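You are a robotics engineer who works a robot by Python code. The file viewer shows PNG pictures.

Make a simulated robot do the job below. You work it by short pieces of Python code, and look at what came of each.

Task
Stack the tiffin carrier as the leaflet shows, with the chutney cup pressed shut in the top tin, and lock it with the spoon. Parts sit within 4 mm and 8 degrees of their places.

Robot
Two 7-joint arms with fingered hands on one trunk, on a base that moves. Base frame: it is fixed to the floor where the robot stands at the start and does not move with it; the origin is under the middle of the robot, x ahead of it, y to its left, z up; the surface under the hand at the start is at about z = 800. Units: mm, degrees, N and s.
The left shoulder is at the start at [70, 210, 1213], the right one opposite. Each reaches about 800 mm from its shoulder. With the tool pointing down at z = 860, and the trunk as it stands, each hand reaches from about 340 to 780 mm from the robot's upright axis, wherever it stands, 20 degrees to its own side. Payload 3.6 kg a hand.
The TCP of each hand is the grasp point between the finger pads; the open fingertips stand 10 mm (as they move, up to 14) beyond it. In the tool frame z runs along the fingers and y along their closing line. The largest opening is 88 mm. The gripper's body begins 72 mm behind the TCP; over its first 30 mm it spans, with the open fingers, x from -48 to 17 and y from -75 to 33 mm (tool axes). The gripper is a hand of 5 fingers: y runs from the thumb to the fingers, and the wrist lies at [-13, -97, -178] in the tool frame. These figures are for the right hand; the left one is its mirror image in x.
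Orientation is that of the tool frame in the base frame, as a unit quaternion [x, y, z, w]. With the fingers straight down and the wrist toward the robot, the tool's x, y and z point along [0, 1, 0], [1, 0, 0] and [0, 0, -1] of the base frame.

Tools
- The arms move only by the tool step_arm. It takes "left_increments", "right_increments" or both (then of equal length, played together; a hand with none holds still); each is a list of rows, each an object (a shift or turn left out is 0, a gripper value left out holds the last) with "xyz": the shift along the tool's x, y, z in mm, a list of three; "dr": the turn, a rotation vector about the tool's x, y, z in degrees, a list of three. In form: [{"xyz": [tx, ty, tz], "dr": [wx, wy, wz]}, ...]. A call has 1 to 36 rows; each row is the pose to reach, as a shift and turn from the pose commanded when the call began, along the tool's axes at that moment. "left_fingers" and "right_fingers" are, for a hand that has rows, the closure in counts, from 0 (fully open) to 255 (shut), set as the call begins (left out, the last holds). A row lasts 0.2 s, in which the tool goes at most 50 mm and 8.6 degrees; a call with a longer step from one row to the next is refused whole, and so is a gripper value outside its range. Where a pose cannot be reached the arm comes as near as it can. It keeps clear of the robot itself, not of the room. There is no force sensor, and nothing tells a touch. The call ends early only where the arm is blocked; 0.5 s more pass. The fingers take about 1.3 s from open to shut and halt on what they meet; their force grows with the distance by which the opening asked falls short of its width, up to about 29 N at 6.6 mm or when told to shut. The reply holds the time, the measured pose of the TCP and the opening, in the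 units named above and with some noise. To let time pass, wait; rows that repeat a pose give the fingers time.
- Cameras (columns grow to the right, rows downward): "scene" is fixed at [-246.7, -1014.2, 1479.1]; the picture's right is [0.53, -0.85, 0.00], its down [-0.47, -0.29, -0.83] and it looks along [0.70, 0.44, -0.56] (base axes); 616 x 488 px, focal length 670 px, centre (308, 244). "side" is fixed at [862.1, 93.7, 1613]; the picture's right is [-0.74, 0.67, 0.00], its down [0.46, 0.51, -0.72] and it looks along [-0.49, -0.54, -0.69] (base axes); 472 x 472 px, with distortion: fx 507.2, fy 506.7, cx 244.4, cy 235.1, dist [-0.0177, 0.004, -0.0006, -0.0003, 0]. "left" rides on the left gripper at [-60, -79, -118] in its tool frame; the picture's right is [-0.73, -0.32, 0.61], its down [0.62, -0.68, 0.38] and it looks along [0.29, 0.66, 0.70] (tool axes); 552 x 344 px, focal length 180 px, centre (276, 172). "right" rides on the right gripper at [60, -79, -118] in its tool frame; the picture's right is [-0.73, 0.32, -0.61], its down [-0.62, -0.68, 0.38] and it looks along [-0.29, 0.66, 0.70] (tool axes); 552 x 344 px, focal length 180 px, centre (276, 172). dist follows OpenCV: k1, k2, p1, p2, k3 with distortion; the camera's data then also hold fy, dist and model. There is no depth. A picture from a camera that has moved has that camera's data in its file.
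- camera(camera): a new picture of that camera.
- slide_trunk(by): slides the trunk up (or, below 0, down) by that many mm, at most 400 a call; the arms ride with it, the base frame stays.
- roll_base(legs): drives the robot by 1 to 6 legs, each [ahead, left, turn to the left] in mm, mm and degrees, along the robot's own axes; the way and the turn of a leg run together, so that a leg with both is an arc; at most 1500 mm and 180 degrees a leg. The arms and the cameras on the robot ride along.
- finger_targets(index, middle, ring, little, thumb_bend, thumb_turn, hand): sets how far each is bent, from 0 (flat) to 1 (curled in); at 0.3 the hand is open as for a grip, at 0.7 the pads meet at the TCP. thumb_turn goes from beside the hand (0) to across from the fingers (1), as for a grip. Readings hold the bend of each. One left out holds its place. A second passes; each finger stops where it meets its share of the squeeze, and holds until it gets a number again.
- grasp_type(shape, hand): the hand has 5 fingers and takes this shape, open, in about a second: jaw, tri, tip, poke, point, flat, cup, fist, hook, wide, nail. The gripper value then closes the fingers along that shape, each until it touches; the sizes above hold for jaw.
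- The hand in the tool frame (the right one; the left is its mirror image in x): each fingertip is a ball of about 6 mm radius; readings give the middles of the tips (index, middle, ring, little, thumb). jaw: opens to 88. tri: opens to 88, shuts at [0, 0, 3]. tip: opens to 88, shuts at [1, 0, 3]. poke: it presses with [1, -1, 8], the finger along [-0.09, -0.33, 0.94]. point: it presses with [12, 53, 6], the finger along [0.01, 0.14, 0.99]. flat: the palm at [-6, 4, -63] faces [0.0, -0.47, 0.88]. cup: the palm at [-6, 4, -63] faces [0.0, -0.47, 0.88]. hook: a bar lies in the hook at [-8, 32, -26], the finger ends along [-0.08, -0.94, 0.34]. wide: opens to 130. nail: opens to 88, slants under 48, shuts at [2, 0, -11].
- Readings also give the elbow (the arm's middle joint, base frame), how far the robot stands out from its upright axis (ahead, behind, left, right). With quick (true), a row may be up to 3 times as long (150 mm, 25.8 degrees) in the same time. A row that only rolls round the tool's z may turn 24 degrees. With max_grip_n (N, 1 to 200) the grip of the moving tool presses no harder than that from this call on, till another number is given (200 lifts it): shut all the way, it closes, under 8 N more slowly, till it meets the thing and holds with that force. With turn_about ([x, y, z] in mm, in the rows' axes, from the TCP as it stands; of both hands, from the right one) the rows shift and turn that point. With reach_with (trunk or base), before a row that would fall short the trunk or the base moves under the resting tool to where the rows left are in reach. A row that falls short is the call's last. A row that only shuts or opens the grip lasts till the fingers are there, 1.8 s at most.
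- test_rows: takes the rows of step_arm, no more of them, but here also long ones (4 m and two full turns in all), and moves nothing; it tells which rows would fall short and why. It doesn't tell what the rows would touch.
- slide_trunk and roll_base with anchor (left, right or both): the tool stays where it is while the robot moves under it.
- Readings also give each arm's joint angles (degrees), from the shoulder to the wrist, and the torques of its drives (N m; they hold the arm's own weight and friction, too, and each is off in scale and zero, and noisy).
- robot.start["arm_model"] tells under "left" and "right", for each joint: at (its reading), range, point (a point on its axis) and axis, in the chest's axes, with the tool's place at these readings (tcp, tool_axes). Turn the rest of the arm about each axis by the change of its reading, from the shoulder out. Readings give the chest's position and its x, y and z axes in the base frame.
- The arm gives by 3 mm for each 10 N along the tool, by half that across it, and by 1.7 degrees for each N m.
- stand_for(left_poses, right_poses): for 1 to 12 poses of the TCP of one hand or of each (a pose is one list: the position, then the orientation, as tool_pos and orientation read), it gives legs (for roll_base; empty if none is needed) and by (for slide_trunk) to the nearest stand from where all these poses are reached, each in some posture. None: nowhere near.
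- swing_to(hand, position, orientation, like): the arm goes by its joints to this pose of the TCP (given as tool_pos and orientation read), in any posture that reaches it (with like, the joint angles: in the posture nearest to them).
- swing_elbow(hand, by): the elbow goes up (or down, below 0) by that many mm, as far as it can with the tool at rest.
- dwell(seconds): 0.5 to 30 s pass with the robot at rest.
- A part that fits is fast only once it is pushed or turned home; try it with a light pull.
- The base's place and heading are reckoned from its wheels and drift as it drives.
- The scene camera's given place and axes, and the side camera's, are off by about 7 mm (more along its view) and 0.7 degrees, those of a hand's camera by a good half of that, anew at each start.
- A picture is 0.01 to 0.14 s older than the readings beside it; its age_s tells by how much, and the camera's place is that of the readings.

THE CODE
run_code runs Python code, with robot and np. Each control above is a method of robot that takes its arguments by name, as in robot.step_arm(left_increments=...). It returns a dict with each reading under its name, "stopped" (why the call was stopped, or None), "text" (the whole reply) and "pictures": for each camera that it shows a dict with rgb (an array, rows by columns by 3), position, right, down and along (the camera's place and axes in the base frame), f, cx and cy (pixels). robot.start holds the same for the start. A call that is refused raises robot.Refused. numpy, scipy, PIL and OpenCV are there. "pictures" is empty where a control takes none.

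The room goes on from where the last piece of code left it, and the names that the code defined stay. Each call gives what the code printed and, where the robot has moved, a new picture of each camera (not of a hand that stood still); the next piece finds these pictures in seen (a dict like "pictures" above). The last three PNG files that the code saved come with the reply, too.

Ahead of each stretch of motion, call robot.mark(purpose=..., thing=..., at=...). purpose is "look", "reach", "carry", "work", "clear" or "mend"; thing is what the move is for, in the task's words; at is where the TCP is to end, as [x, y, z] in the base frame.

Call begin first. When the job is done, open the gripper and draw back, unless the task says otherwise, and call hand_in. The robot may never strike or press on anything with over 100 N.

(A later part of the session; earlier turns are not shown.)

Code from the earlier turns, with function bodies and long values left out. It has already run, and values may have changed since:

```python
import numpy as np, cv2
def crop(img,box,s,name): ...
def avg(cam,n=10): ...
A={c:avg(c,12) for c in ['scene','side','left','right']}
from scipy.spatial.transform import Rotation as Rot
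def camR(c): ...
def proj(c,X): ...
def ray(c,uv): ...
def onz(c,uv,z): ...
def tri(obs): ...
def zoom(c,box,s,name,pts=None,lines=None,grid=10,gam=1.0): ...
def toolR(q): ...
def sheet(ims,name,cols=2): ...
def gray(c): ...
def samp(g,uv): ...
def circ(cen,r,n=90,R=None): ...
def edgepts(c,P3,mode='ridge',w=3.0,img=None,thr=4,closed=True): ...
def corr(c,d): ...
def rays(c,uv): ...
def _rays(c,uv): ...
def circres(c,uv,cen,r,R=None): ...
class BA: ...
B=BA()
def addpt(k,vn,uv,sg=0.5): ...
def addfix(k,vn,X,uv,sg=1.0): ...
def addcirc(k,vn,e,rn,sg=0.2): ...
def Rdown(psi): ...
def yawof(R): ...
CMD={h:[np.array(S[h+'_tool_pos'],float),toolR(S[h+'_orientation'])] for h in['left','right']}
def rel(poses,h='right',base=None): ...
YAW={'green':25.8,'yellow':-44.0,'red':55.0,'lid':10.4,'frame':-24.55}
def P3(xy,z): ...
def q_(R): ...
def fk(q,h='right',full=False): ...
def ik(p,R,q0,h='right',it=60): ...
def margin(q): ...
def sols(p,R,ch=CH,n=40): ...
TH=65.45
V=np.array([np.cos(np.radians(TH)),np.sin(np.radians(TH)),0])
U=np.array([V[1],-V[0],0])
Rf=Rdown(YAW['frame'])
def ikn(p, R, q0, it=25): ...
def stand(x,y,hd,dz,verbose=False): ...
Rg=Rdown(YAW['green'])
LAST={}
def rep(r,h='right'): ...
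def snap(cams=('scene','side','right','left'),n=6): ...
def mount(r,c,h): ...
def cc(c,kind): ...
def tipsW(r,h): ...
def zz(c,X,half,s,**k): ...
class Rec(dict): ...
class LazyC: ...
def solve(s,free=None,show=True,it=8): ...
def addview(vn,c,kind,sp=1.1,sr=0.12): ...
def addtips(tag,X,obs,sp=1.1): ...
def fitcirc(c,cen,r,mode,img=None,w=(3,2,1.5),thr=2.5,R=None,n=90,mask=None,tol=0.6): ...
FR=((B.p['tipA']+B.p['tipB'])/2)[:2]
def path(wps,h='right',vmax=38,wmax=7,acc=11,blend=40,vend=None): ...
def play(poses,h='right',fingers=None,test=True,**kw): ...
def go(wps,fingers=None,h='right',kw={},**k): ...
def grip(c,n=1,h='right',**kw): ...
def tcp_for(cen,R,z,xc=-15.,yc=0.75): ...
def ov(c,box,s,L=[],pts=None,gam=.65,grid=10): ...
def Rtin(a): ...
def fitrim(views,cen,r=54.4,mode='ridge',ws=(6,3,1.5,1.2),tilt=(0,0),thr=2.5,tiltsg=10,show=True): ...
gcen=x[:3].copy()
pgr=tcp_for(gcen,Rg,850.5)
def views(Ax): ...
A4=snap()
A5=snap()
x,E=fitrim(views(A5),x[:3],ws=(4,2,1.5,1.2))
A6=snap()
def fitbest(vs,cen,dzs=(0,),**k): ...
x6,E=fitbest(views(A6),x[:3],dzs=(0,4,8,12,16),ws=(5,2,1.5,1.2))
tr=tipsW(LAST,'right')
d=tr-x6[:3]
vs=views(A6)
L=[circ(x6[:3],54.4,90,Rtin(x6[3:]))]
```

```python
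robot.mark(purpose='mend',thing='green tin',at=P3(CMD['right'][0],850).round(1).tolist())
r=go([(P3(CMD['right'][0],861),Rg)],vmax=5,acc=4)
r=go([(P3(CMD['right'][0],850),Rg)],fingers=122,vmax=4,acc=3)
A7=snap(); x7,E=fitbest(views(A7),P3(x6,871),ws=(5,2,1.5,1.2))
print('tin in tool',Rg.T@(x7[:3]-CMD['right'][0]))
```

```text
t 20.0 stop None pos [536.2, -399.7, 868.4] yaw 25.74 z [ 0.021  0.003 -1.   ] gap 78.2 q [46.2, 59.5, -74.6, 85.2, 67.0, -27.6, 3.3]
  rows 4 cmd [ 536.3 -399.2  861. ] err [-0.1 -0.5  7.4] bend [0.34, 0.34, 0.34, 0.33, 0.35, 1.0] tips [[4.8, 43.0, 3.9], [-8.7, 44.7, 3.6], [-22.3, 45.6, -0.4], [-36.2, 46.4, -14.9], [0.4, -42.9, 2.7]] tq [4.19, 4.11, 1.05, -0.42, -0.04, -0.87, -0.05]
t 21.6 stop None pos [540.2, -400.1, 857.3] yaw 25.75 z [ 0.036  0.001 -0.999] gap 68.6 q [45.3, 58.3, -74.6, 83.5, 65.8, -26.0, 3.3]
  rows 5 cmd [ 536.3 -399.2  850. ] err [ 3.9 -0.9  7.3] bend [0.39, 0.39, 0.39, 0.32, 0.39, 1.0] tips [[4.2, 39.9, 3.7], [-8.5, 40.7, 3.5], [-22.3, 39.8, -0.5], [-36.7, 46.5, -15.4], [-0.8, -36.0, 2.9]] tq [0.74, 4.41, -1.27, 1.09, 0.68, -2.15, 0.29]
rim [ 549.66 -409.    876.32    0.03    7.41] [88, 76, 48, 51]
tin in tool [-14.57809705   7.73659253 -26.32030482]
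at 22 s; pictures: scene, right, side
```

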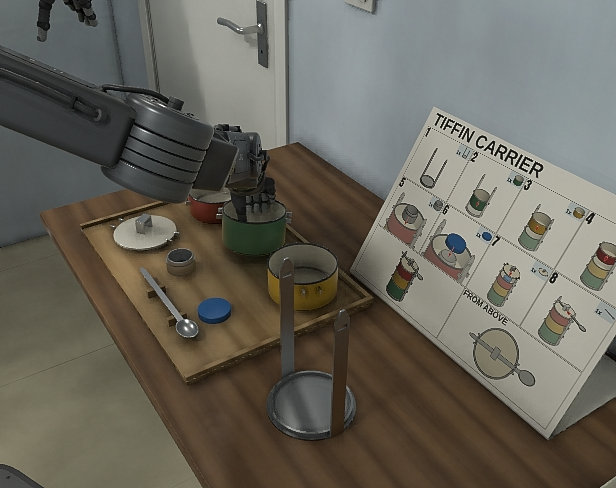

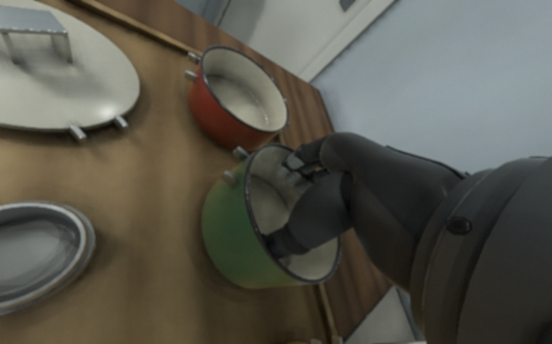

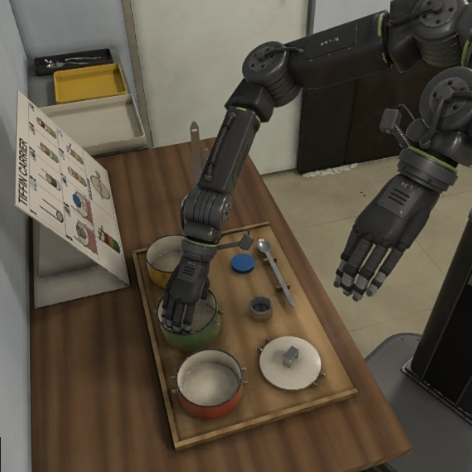

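```python
robot.mark(purpose='mend',thing='green tin',at=P3(CMD['right'][0],871).round(1).tolist())
r=go([(P3(CMD['right'][0],871),Rg)],fingers=145,vmax=4,acc=3)
A7=snap(); x7,E=fitbest(views(A7),np.array([542,-409,871.]),ws=(6,2,1.5,1.2))
print('tin in tool',Rg.T@(x7[:3]-CMD['right'][0]))
d=tipsW(LAST,'right')-x7[:3]; print(np.hypot(d[:,0],d[:,1]).round(1),d[:,2].round(1))
```

```text
t 23.5 stop None pos [537.1, -399.2, 871.7] yaw 25.73 z [-0.002  0.001 -1.   ] gap 57.1 q [46.7, 59.7, -74.2, 86.0, 67.4, -29.6, 3.4]
  rows 7 cmd [ 536.3 -399.2  871. ] err [0.8 0.  0.7] bend [0.44, 0.45, 0.44, 0.45, 0.44, 1.0] tips [[5.7, 33.9, 3.2], [-9.7, 34.3, 2.9], [-23.2, 34.4, -0.1], [-36.1, 36.0, -10.1], [0.3, -34.9, 3.0]] tq [9.52, 5.29, 5.35, 1.66, 0.1, 0.43, -0.06]
rim [ 541.34 -409.1   871.24    0.14    0.39] [93, 87, 56, 49]
tin in tool [-11.05361391   0.20509422  -0.24473531]
[38.1 34.8 37.  44.4 36.2] [-2.8 -2.5  0.5 10.5 -2.5]
at 24 s; pictures: scene, right, side
```

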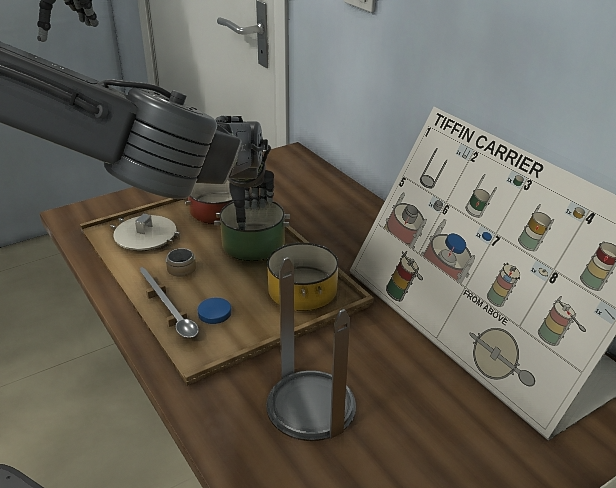

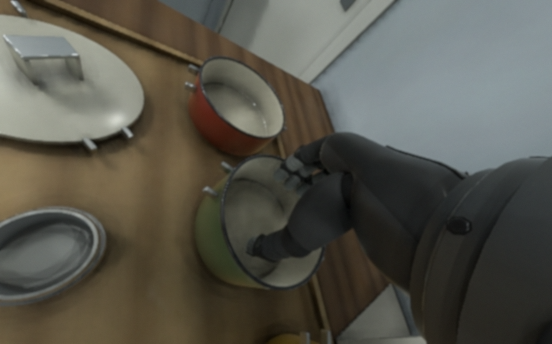

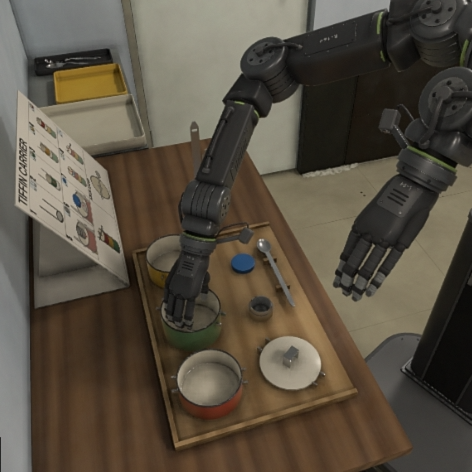

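```python
pgr=tcp_for(x7,Rg,848.5,xc=-14.5,yc=2.5)
robot.mark(purpose='reach',thing='green tin',at=pgr.round(1).tolist())
r=go([(P3(pgr,865),Rg),(pgr,Rg)],vmax=8,acc=5,blend=4)
assert abs(r['right_tool_pos'][2]-pgr[2])<2.5
r=grip(45,2)
A8=snap(); x8,E=fitbest(views(A8),x7[:3],ws=(6,2,1.5,1.2))
print('tin in tool',Rg.T@(x8[:3]-CMD['right'][0]))
tr=tipsW(LAST,'right'); d=tr-x8[:3]; print(np.hypot(d[:,0],d[:,1]).round(1),d[:,2].round(1))
def tinlines(x,yaw,hgt=58):
    R=Rtin(x[3:])@Rot.from_euler('z',yaw,degrees=True).as_matrix(); L=[circ(x[:3],54.4,90,R)]
    for sx in(1,-1):
        for sy in(1,-1): L.append(x[:3]+np.array([[sx*53.5,sy*13.2,-8.5],[sx*64.3,sy*13.2,-8.5]])@R.T)
    return L
def show4(Ax,L,cen,pts=None,half=(85,45,42,60),name='a.png',size=680):
    ims=[]
    for k,hf in zip(['right','scene','side','left'],half):
        if k not in Ax: continue
        c=cc(Ax[k],k) if 'corrected' not in Ax[k] else Ax[k]; u=proj(c,cen)[0].round().astype(int)
        if not(-50<u[0]<c['rgb'].shape[1]+50 and -50<u[1]<c['rgb'].shape[0]+50): continue
        ims.append(ov(c,(u[0]-hf,u[1]-hf,u[0]+hf,u[1]+hf),size/(2*hf),L,pts))
    sheet(ims,name)
show4(A8,tinlines(x8,115.8),x8[:3],tr)
```

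```text
t 24.9 stop None pos [532.6, -398.0, 848.5] yaw 25.73 z [-0.002  0.001 -1.   ] gap 57.1 q [44.7, 58.0, -74.6, 83.4, 66.5, -27.1, 3.0]
  rows 5 cmd [ 532.8 -397.1  848.5] err [-0.2 -0.9  0. ] bend [0.44, 0.45, 0.44, 0.45, 0.44, 1.0] tips [[5.7, 33.9, 3.2], [-9.7, 34.3, 2.9], [-23.2, 34.4, -0.1], [-36.1, 36.0, -10.1], [0.3, -34.9, 3.0]] tq [8.63, 5.32, 5.2, 1.48, -0.04, 0.6, 0.01]
t 30.8 stop None pos [532.5, -395.5, 851.5] yaw 25.73 z [ 0.     0.012 -1.   ] gap 49.7 q [44.8, 58.1, -74.6, 83.5, 67.5, -26.9, 2.5]
  rows 2 cmd [ 532.8 -397.1  848.5] err [-0.3  1.6  3. ] bend [0.25, 0.24, 0.21, 0.18, 0.32, 0.91] tips [[4.9, 57.6, -4.8], [-9.1, 58.3, -1.6], [-24.4, 61.5, -5.2], [-35.6, 56.3, -24.0], [-7.0, -28.8, 3.7]] tq [8.11, 6.7, 3.9, -0.06, -0.43, -0.13, -0.34]
rim [ 551.87 -399.77  876.41   -7.15   -1.51] [54, 71, 13, 37]
tin in tool [-10.6829299   16.04096822 -27.91018506]
[45.3 42.8 47.5 46.9 44.7] [-19.8 -23.1 -19.6  -1.  -28.8]
at 32 s; pictures: scene, right, side, a.png
```

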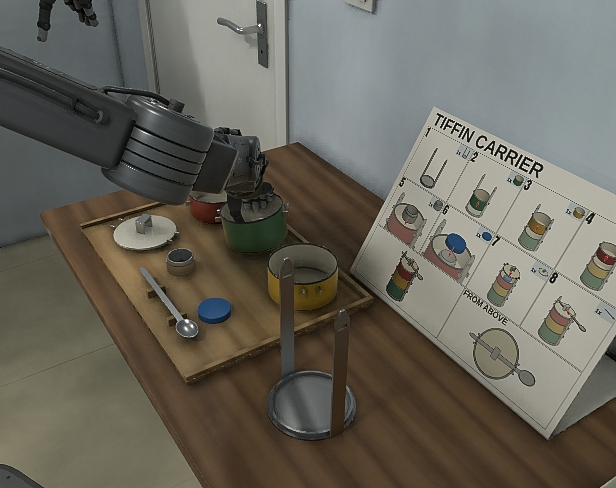

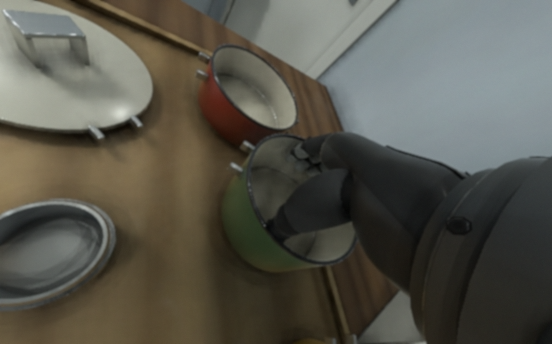

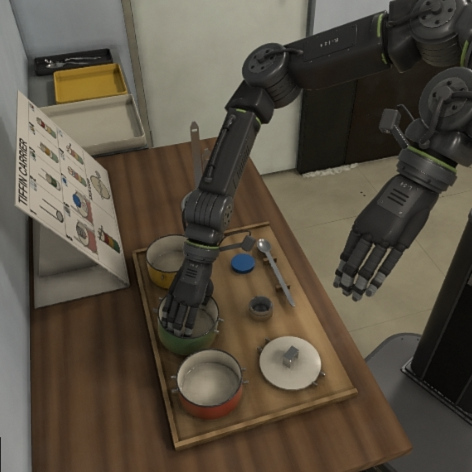

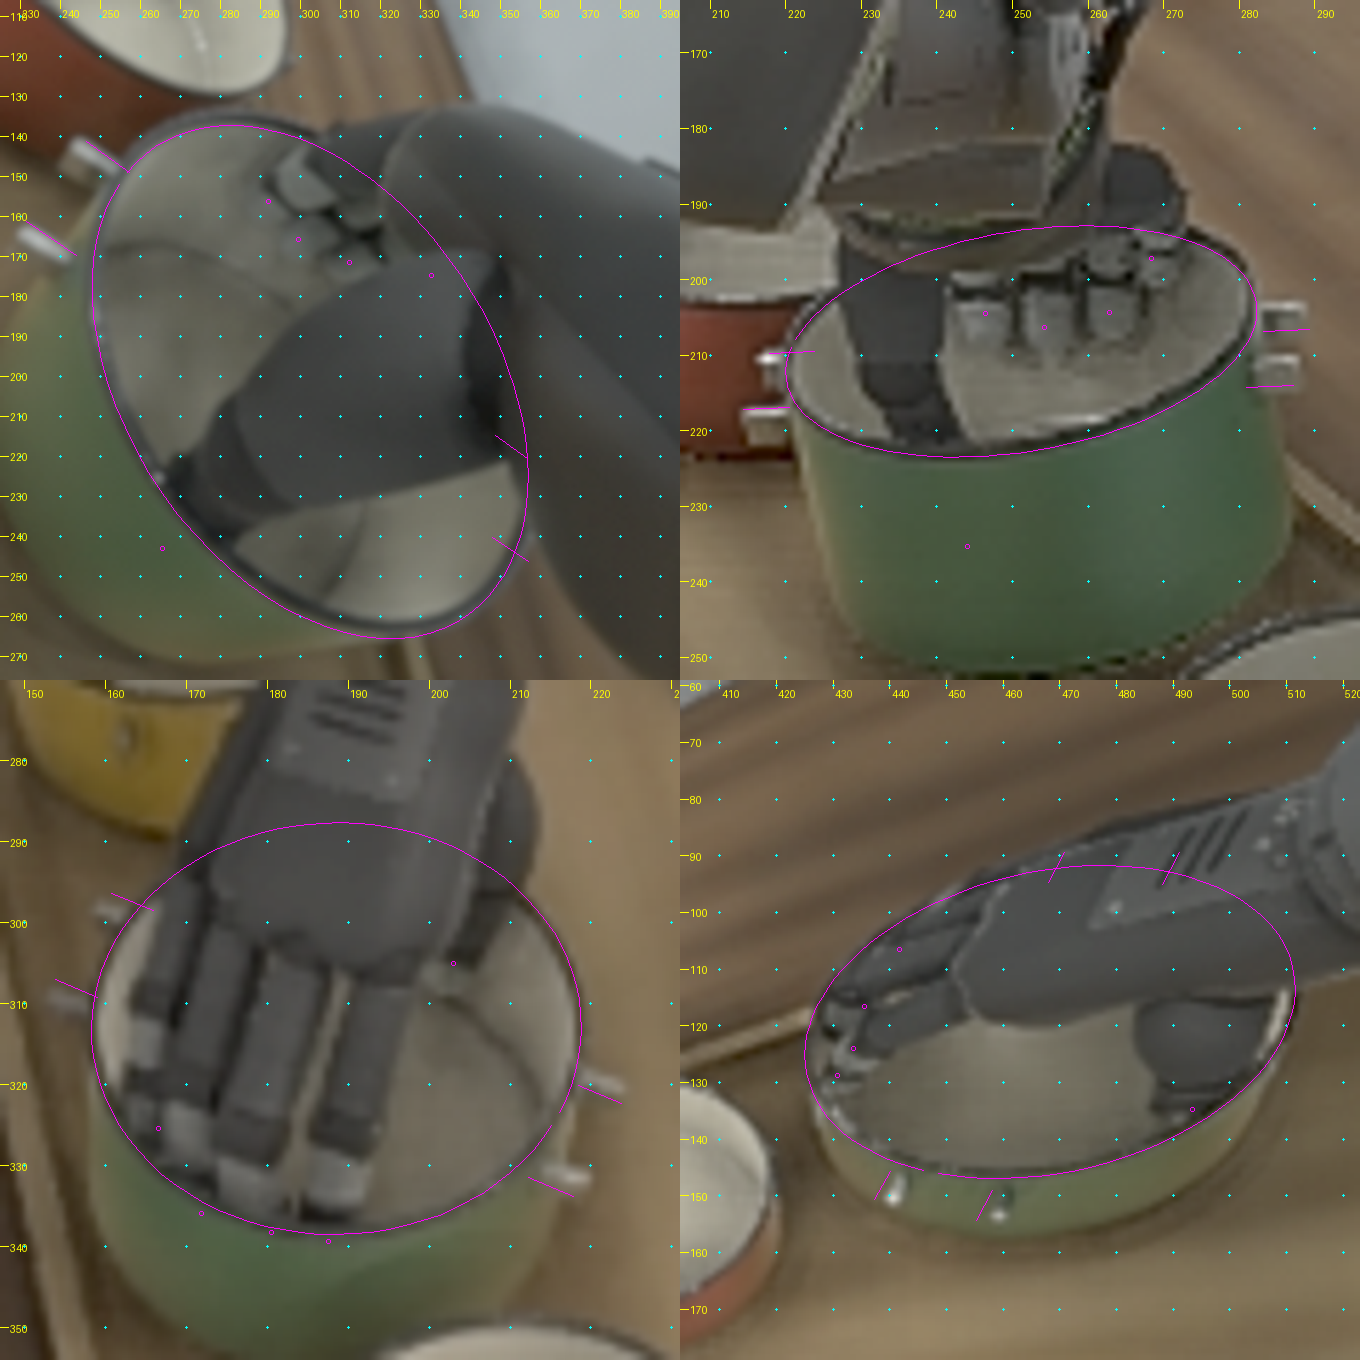

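```python
robot.mark(purpose='mend',thing='green tin',at=P3(CMD['right'][0],895).round(1).tolist())
r=grip(150,1)
A9=snap(); x9,E=fitbest(views(A9),P3(x8,871)+[-2,-3,0],ws=(7,3,1.5,1.2))
print('tin in tool',Rg.T@(x9[:3]-CMD['right'][0]))
tr=tipsW(LAST,'right'); d=tr-x9[:3]; print(np.hypot(d[:,0],d[:,1]).round(1),d[:,2].round(1))
```

```text
t 32.6 stop None pos [532.1, -397.2, 848.9] yaw 25.73 z [-0.001  0.003 -1.   ] gap 65.4 q [44.6, 58.0, -74.6, 83.4, 66.4, -27.0, 3.1]
  rows 1 cmd [ 532.8 -397.1  848.5] err [-0.7 -0.1  0.4] bend [0.43, 0.45, 0.43, 0.44, 0.37, 0.99] tips [[4.4, 36.0, 3.9], [-8.5, 34.1, 3.7], [-22.4, 35.9, -0.3], [-35.9, 37.1, -10.2], [0.9, -39.7, 2.7]] tq [9.48, 5.79, 5.1, 2.06, 0.13, 0.45, -0.05]
rim [ 540.13 -406.7   870.92    0.41    0.68] [90, 77, 62, 38]
tin in tool [-11.81044073   2.44570788 -22.41700399]
[36.8 31.2 34.4 41.5 44.7] [-25.9 -25.7 -21.8 -11.9 -24.7]
at 33 s; pictures: scene, right, side
```

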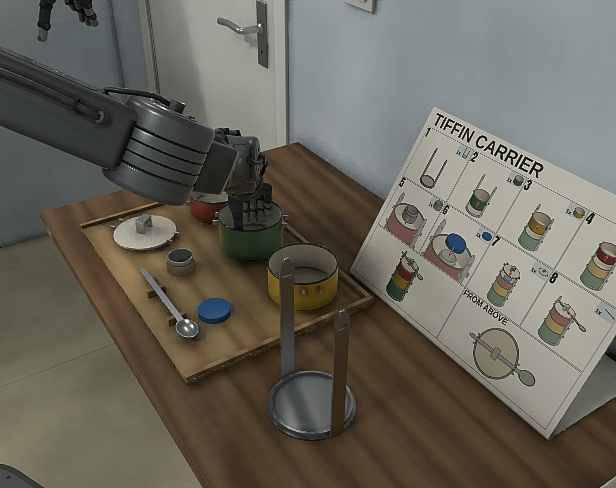

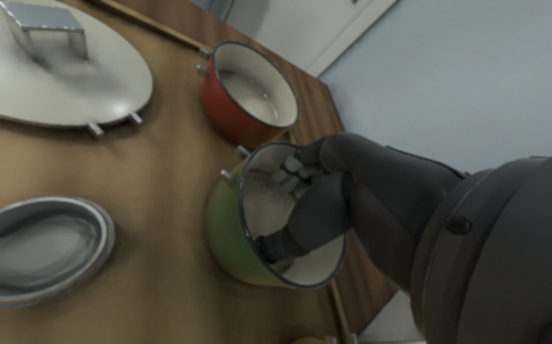

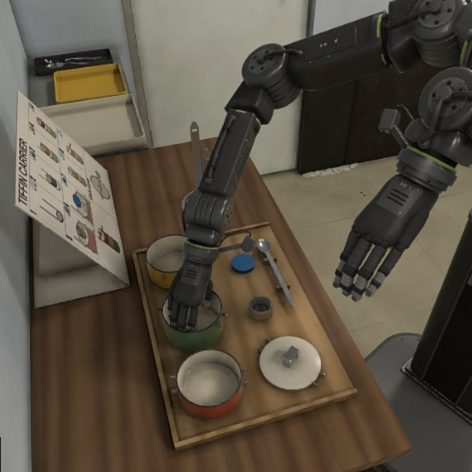

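```python
def Rx(a): return Rot.from_euler('x',a,degrees=True).as_matrix()
def Ry(a): return Rot.from_euler('y',a,degrees=True).as_matrix()
def pinch(cen,psi,depth=16,tilt=8,up=0,rw=54.):
    R0=Rdown(psi); R=R0@Rx(-tilt); return np.array(cen[:3])-rw*R0[:,1]+[0,0,up-depth]-3*R[:,2],R
p,R=pinch(x9,25.8,up=42)
robot.mark(purpose='reach',thing='green tin',at=pinch(x9,25.8)[0].round(1).tolist())
r=go([(P3(CMD['right'][0],898),Rg),(p,R)],fingers=160,vmax=20,blend=15)
r=rep(robot.grasp_type(shape='tri',hand='right')); print(r['right_bend'],r['right_fingertips'])
A10=snap(); x10,E=fitbest(views(A10),x9[:3],ws=(3,1.5,1.2))
def tinlines(x,yaw,top=-5.5):
    R=Rtin(x[3:])@Rot.from_euler('z',yaw,degrees=True).as_matrix(); L=[circ(x[:3],54.4,90,R)]
    for sx in(1,-1):
        for sy in(1,-1): L.append(x[:3]+np.array([[sx*53.5,sy*13.2,top],[sx*64.3,sy*13.2,top],[sx*64.3,sy*13.2,top-7]])@R.T)
    return L
show4(A10,tinlines(x10,115.8),x10[:3],tipsW(LAST,'right'))
```

```text
t 35.1 stop None pos [491.1, -431.2, 901.3] yaw 25.63 z [ 0.126  0.065 -0.99 ] gap 48.4 q [41.4, 73.7, -74.6, 98.1, 66.6, -16.0, 5.9]
  rows 7 cmd [ 491.1 -430.4  899.9] err [-0.  -0.8  1.4] bend [0.48, 0.48, 0.48, 0.48, 0.48, 1.0] tips [[5.9, 30.3, 4.2], [-8.7, 29.7, 2.9], [-23.6, 30.4, -0.1], [-35.5, 32.4, -9.8], [0.4, -31.2, 3.1]] tq [6.66, 7.85, 5.17, 1.19, 0.1, 0.66, -0.06]
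t 36.0 stop None pos [493.2, -429.8, 900.6] yaw 25.62 z [ 0.124  0.066 -0.99 ] gap 81.5 q [41.5, 73.6, -74.5, 98.1, 66.5, -16.1, 6.0]
[0.3, 0.31, 0.92, 0.92, 0.35, 0.98] [[6.9, 49.2, 1.7], [-7.3, 48.9, 3.2], [-22.4, -5.8, -41.9], [-31.6, -8.4, -45.2], [-0.6, -49.3, 1.0]]
rim [ 539.69 -407.23  871.2    -0.24    0.16] [90, 102, 42, 96]
at 37 s; pictures: scene, right, side, a.png
```

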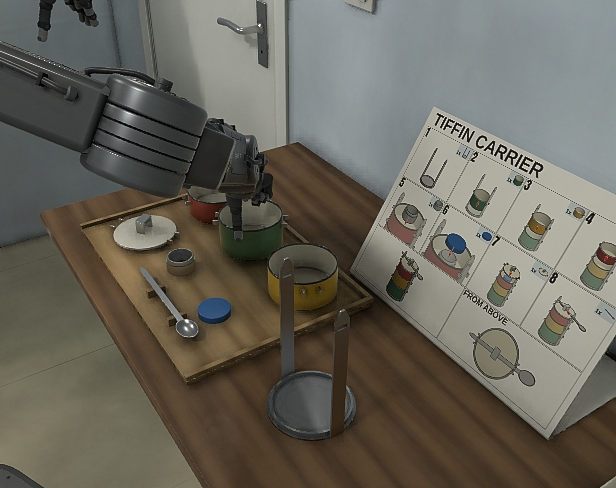

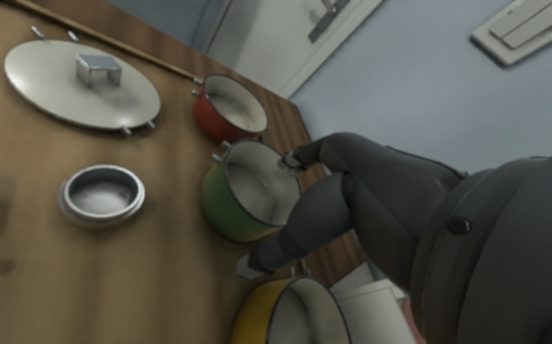

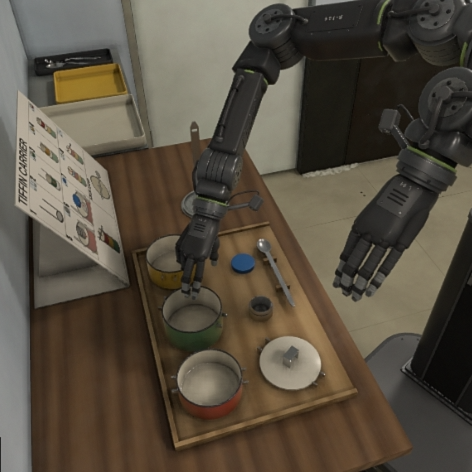

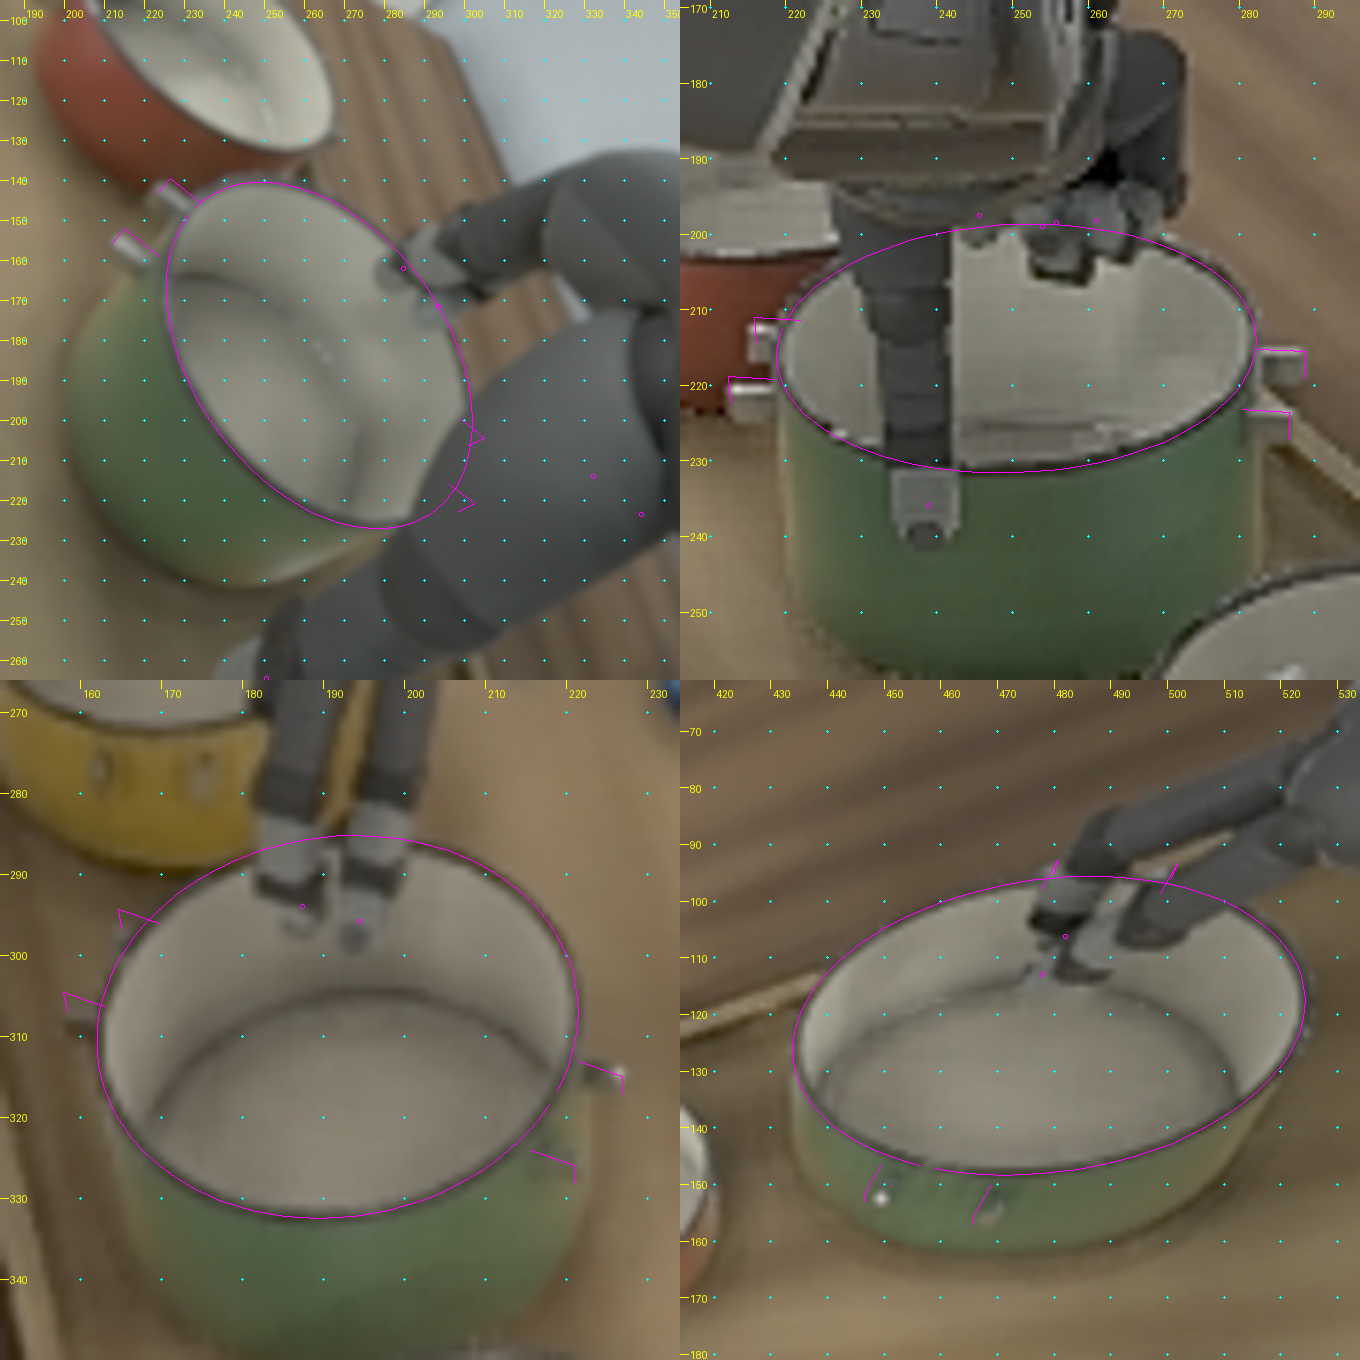

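```python
psi=27.5
p,R=pinch(x10,psi)
robot.mark(purpose='reach',thing='green tin',at=p.round(1).tolist())
r=go([(p+[0,0,22],R),(p,R)],fingers=170,vmax=12,acc=6,blend=8)
assert abs(r['right_tool_pos'][2]-p[2])<3
r=grip(255,1)
def inhand(x,h='right'):
    p,R=CMD[h]; print('tin centre in tool',(R.T@(x[:3]-p)).round(1),'tilt about tool x,y',(Rdown(yawof(R)).T@np.r_[x[3:],0]).round(1))
A11=snap(); x11,E=fitbest(views(A11),x10[:3],ws=(4,2,1.5,1.2)); inhand(x11)
```

```text
t 38.6 stop None pos [492.2, -431.3, 858.8] yaw 27.45 z [ 0.123  0.068 -0.99 ] gap 26.6 q [41.3, 69.1, -79.1, 90.4, 77.7, -10.6, -8.1]
  rows 6 cmd [ 491.4 -432.4  858.2] err [0.8 1.1 0.6] bend [0.57, 0.56, 0.95, 0.96, 0.58, 1.0] tips [[7.3, 19.7, 3.0], [-7.1, 20.0, 4.0], [-20.2, -5.6, -46.4], [-31.7, -7.2, -52.5], [-0.3, -21.1, 2.7]] tq [7.09, 7.08, 5.09, 1.38, 0.0, 0.52, 0.02]
t 40.3 stop None pos [492.1, -431.4, 858.6] yaw 27.45 z [ 0.123  0.068 -0.99 ] gap 0.0 q [41.3, 69.1, -79.1, 90.4, 77.7, -10.6, -8.1]
  rows 1 cmd [ 491.4 -432.4  858.2] err [0.7 1.  0.4] bend [0.7, 0.71, 0.97, 0.98, 0.7, 1.0] tips [[6.4, 4.5, 3.1], [-6.4, 3.7, 2.6], [-21.6, -6.4, -48.9], [-29.6, -7.1, -54.2], [0.2, -5.7, 2.8]] tq [7.47, 7.73, 5.4, 1.7, 0.01, 0.64, 0.03]
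rim [ 540.04 -407.05  871.87    0.51   -0.4 ] [76, 98, 29, 63]
tin centre in tool [-0.  56.2 -5.9] tilt about tool x,y [-0.6  0.3  0. ]
at 40 s; pictures: scene, right, side
```

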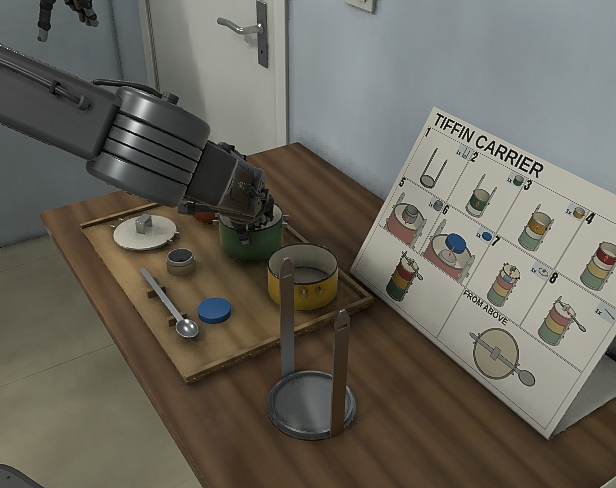

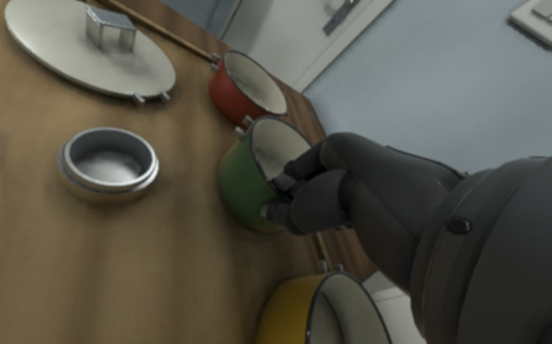

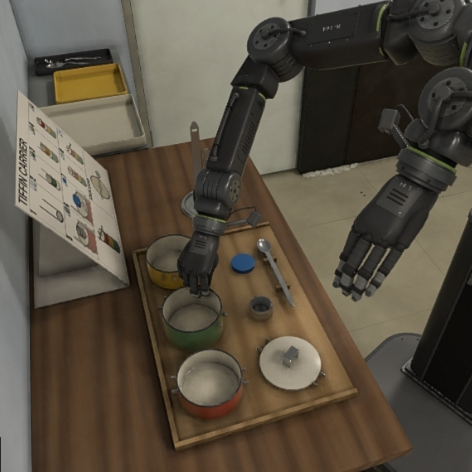

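```python
robot.mark(purpose='carry',thing='green tin',at=pinch(P3(FR,872),YAW['frame'])[0].round(1).tolist())
r=go([(CMD['right'][0]+[0,0,30],CMD['right'][1])],vmax=10,acc=4)
A12=snap(); x12,E=fitbest(views(A12),x11[:3]+[0,0,30],dzs=(0,-4,-8,-14),ws=(5,2,1.5,1.2)); inhand(x12)
show4(A12,tinlines(x12,117.5),x12[:3])
```

```text
t 41.9 stop None pos [490.7, -432.3, 888.4] yaw 27.45 z [ 0.12   0.067 -0.99 ] gap 0.0 q [42.4, 72.5, -76.9, 95.5, 74.4, -14.2, -3.4]
  rows 6 cmd [ 491.4 -432.4  888.2] err [-0.7  0.1  0.2] bend [0.7, 0.7, 1.0, 1.0, 0.7, 1.0] tips [[7.7, 4.8, 3.2], [-7.6, 3.9, 4.1], [-20.6, -4.6, -55.5], [-30.4, -4.8, -58.3], [1.7, -3.6, 1.0]] tq [8.07, 7.84, 6.08, 1.91, 0.05, 0.76, 0.02]
rim [ 541.84 -407.17  890.     -2.78   11.48] [83, 104, 44, 89]
tin centre in tool [-0.9 56.1  6. ] tilt about tool x,y [11.5  2.8  0. ]
at 42 s; pictures: scene, right, side, a.png
```

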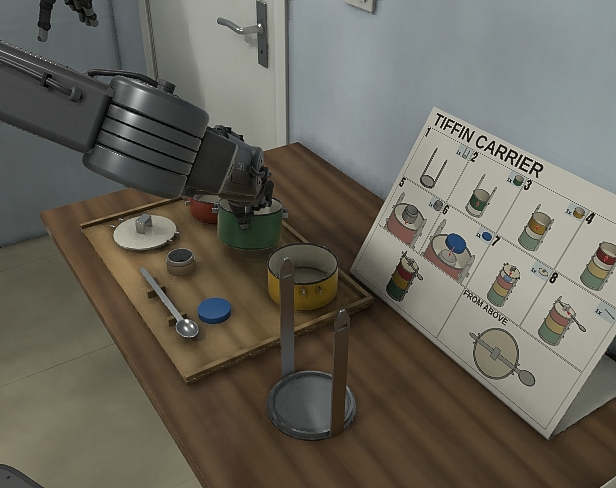

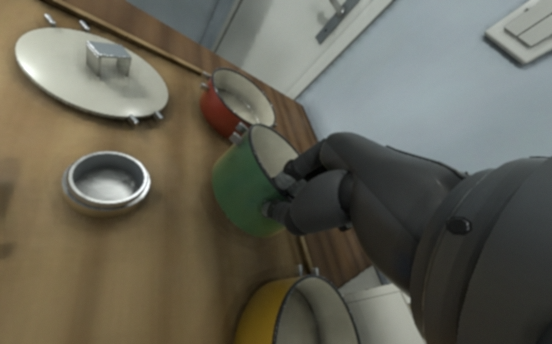

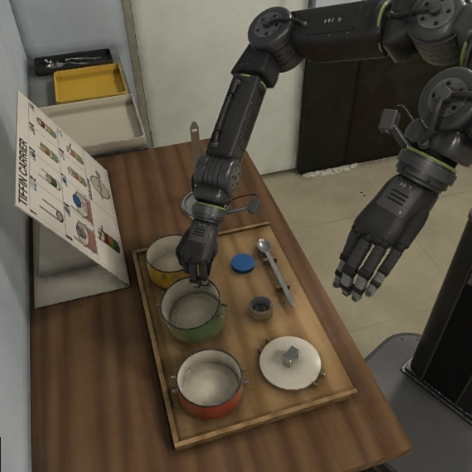

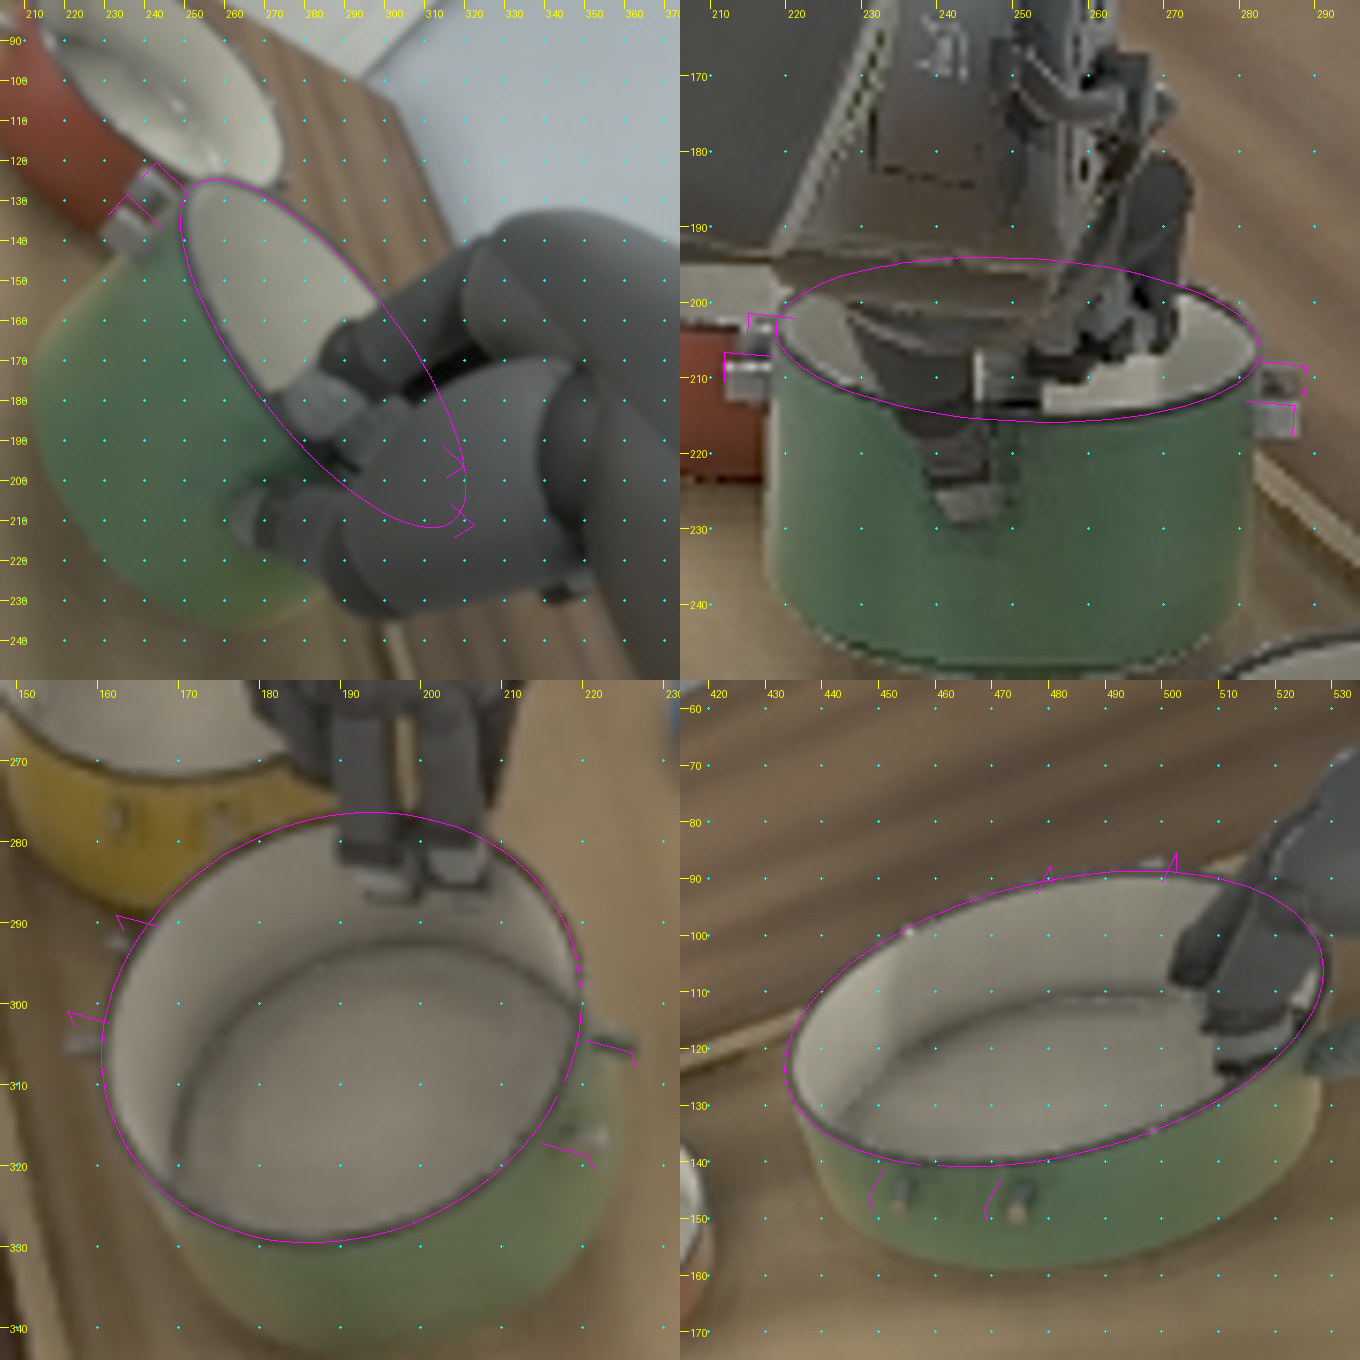

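```python
def Rz(a): return Rot.from_euler('z',a,degrees=True).as_matrix()
HELD={}
def sethold(cen,Robj,h='right'):
    p,R=CMD[h]; HELD['c']=R.T@(np.array(cen)-p); HELD['R']=R.T@Robj
def tool_for(cen,Robj):
    R=Robj@HELD['R'].T; return np.array(cen,float)-R@HELD['c'],R
def held_now(h='right'):
    p,R=CMD[h]; return p+R@HELD['c'],R@HELD['R']
sethold(x12[:3],Rtin(x12[3:])@Rz(121.5))
FR=((B.p['tipA']+B.p['tipB'])/2)[:2]; print(FR)
wps=[tool_for([535,-415,985],Rz(116)),tool_for([400,-565,1085],Rz(86)),tool_for(P3(FR,1080),Rz(TH))]
ps=path(wps,vmax=32,acc=8,blend=70)
for p,R in ps: 
    c=p+R@HELD['c']; print(c.round(),round(np.linalg.norm(c[:2]-B.p['tipA'][:2])),round(np.linalg.norm(c[:2]-B.p['yellow'][:2])),end=' | ')
print(robot.test_rows(right_increments=rel(ps+[tool_for(P3(FR,870),Rz(TH))]))['text'])
```

```text
[ 287.27365487 -687.75449541]
[ 542. -408.  894.] 323 159 | [ 541. -409.  907.] 322 158 | [ 539. -410.  929.] 320 156 | [ 536. -414.  958.] 315 151 | [ 525. -426.  988.] 298 136 | [ 507. -447. 1006.] 271 110 | [ 488. -469. 1021.] 242 85 | [ 468. -492. 1036.] 212 62 | [ 447. -514. 1051.] 182 50 | [ 426. -537. 1065.] 151 54 | [ 404. -561. 1075.] 118 74 | [ 381. -587. 1081.] 85 102 | [ 358. -612. 1083.] 51 134 | [ 334. -638. 1082.] 23 167 | [ 314. -660. 1081.] 25 196 | [ 299. -675. 1080.] 43 216 | [ 290. -685. 1080.] 54 229 | [ 287. -688. 1080.] 58 233 | every row is in reach
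right fingertips at the last pose, as now bent (base frame): [[248.0, -658.0, 855.0], [240.0, -670.0, 855.0], [210.0, -666.0, 908.0], [204.0, -674.0, 912.0], [237.0, -659.0, 855.0]]
at 42 s; pictures: scene, side
```

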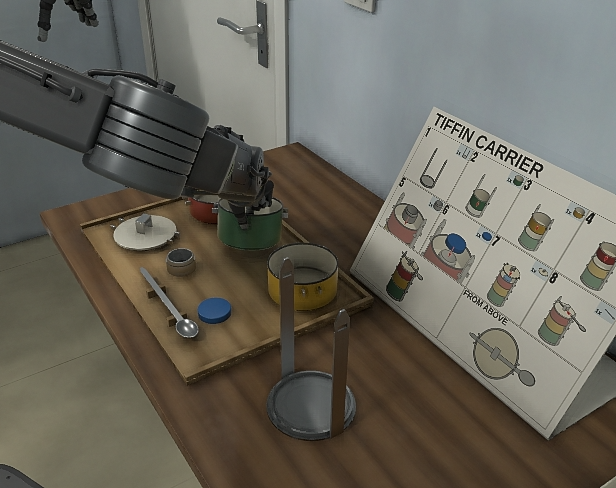

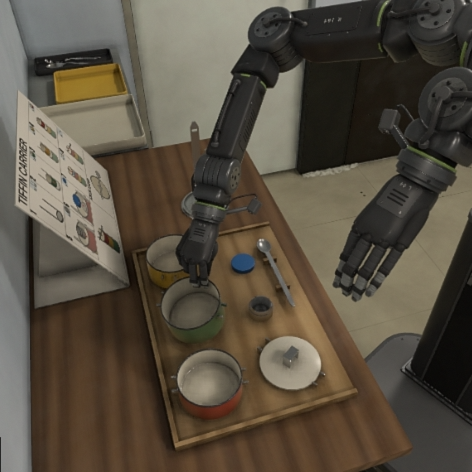

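```python
wps=[tool_for([535,-415,990],Rz(116)),tool_for([400,-565,1097],Rz(86)),tool_for(P3(FR,1084),Rz(TH))]
r=go(wps,vmax=32,acc=8,blend=70)
A13=snap(); x13,E=fitbest(views(A13)[:3],P3(FR,1084),dzs=(0,-4,-8),ws=(5,2,1.5,1.2)); inhand(x13)
def framelines():
    L=[]
    for k in 'AB':
        t=B.p['tip'+k]; s=B.p['slot'+k]
        L.append([P3(t,805)-10*U,P3(t,983)-10*U,t-3*U,t+3*U,P3(t,983)+10*U,P3(t,805)+10*U])
        L.append([s+a*7*U+[0,0,b*3] for a,b in[(-1,-1),(-1,1),(1,1),(1,-1),(-1,-1)]])
    return [np.array(l) for l in L]
show4(A13,tinlines(x13,TH,-6.5)+framelines(),x13[:3]-[0,0,40],half=(100,70,50,60))
```

```text
t 45.8 stop None pos [239.7, -661.6, 1071.0] yaw -27.81 z [ 0.267 -0.201 -0.942] gap 0.0 q [51.8, 136.9, -99.6, 129.8, -28.6, -20.1, 128.4]
  rows 18 cmd [ 239.4 -661.  1071. ] err [ 0.3 -0.6  0. ] bend [0.7, 0.7, 1.0, 1.0, 0.7, 1.0] tips [[7.7, 4.8, 3.2], [-7.6, 3.9, 4.1], [-21.1, -3.9, -55.7], [-30.4, -4.8, -58.3], [0.1, -4.1, 0.7]] tq [-2.7, 7.41, 4.59, -0.75, -0.11, -0.68, -0.04]
rim [ 289.66 -686.95 1081.26   -0.09    1.93] [81, 91, 63]
tin centre in tool [ 1.  56.8  9.1] tilt about tool x,y [ 1.7 -1.   0. ]
at 46 s; pictures: scene, right, side, a.png
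```

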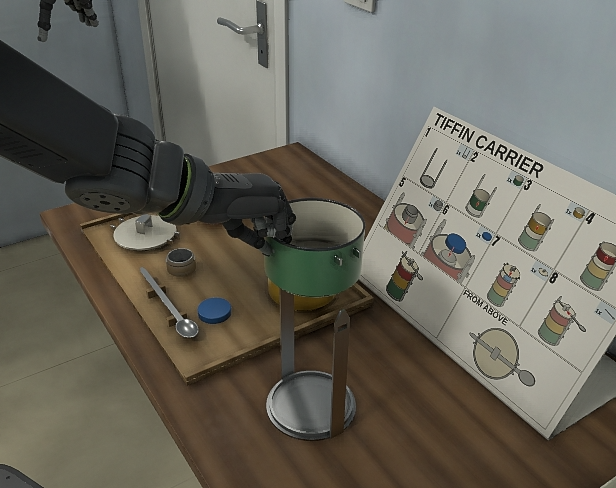

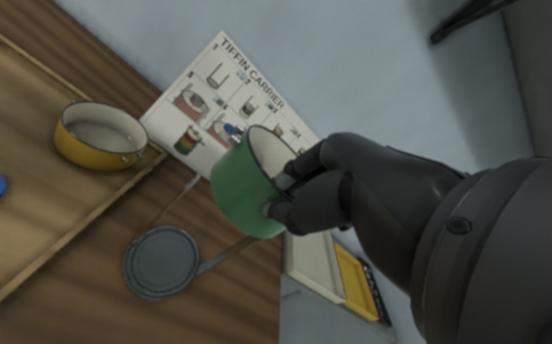

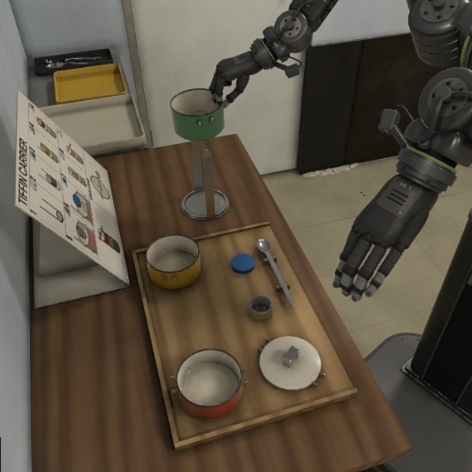

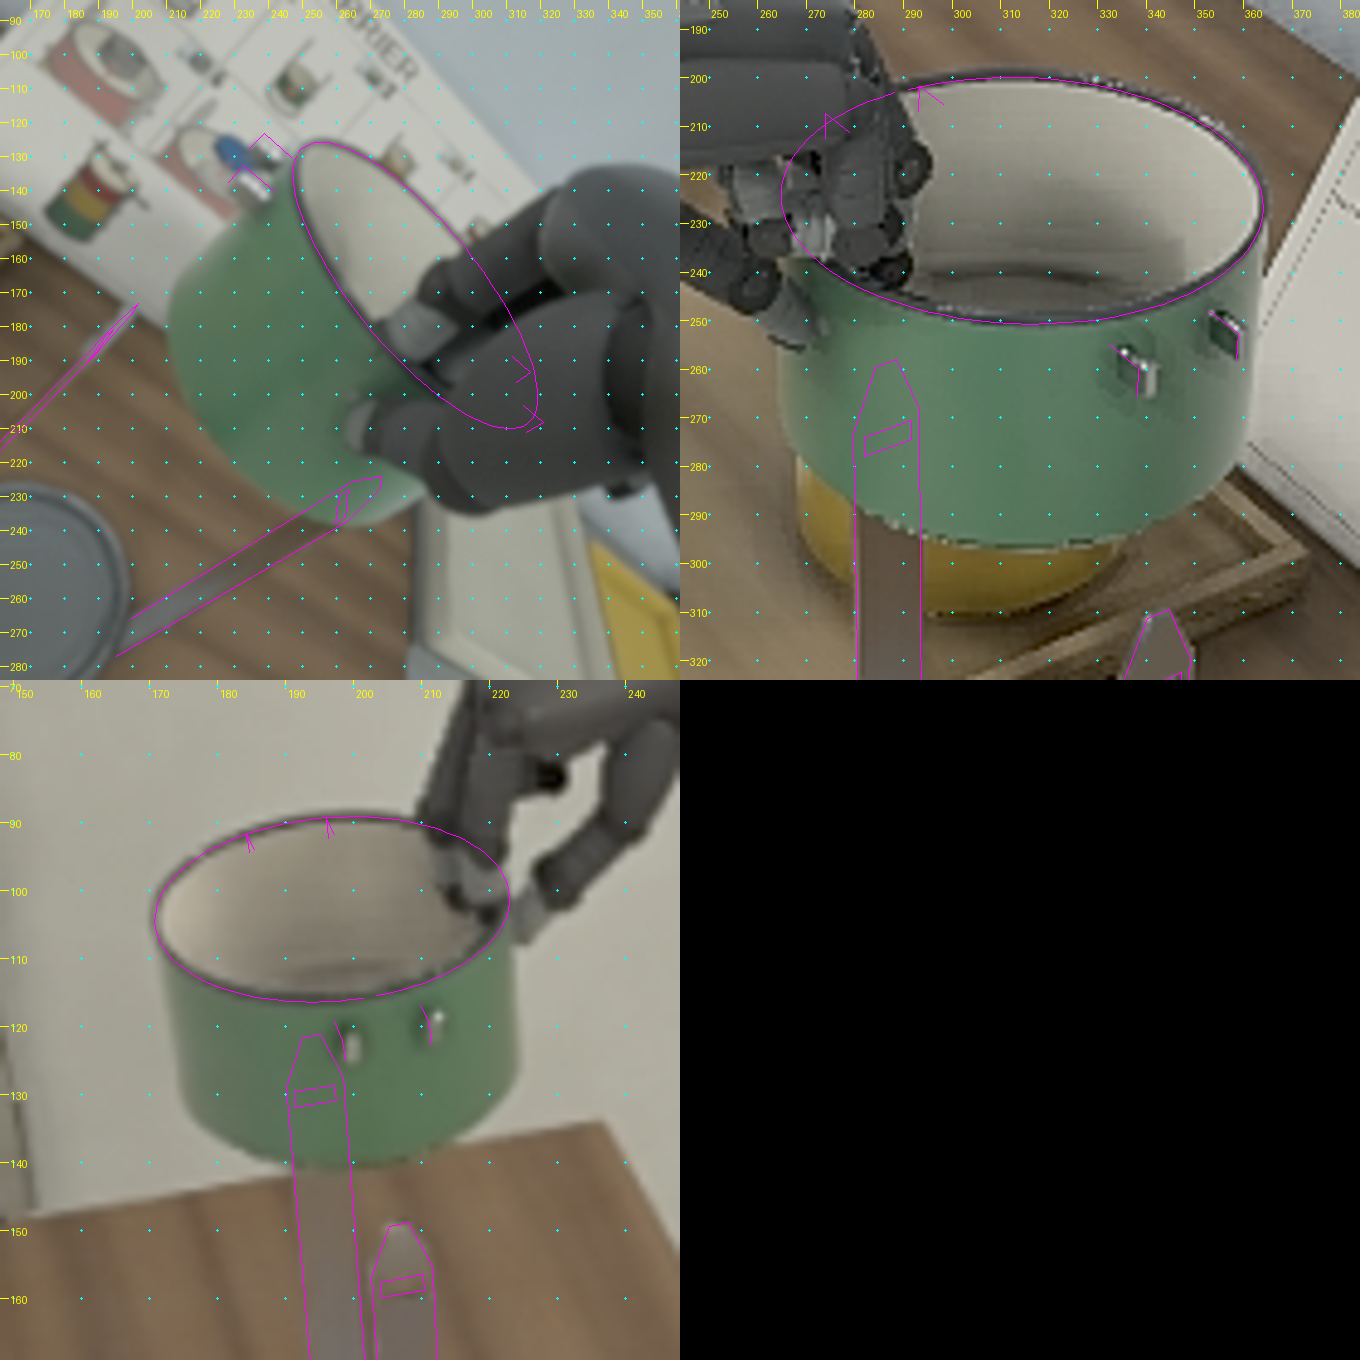

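```python
x13b,E=fitbest(views(A13)[:2],x13[:3],ws=(2,1.5,1.2))
def uv_(p): d=np.array(p[:2])-FR; return np.array([d@U[:2],d@V[:2]]).round(2)
print('rel frame (u,v)',uv_(x13b))
addview('r13',A13['right'],'right'); c=B.C['r13']
e,p=fitcirc(c,B.p['yellow'],53,'in'); print(p.round(1),B.p['yellow'].round(1)); addcirc('yellow','r13',e,'rt_in2',0.35)
L=[circ(P3(FR,z),r) for z,r in[(811,52.5),(805,59),(800,59)]]+framelines()
sheet([ov(cc(A['scene'],'scene'),(260,360,362,445),7,L),ov(cc(A13['side'],'side'),(175,178,235,228),12,L),ov(c,(110,165,270,310),4,L),ov(c,(110,165,270,310),4)],'a.png')
```

```text
rim [ 290.01 -686.71 1081.5     0.43    2.1 ] [88, 95]
rel frame (u,v) [2.06 2.08]
[ 478.9 -551.1  862.6   52.9] [ 477.7 -553.2  862.6]
at 46 s; pictures: a.png
```

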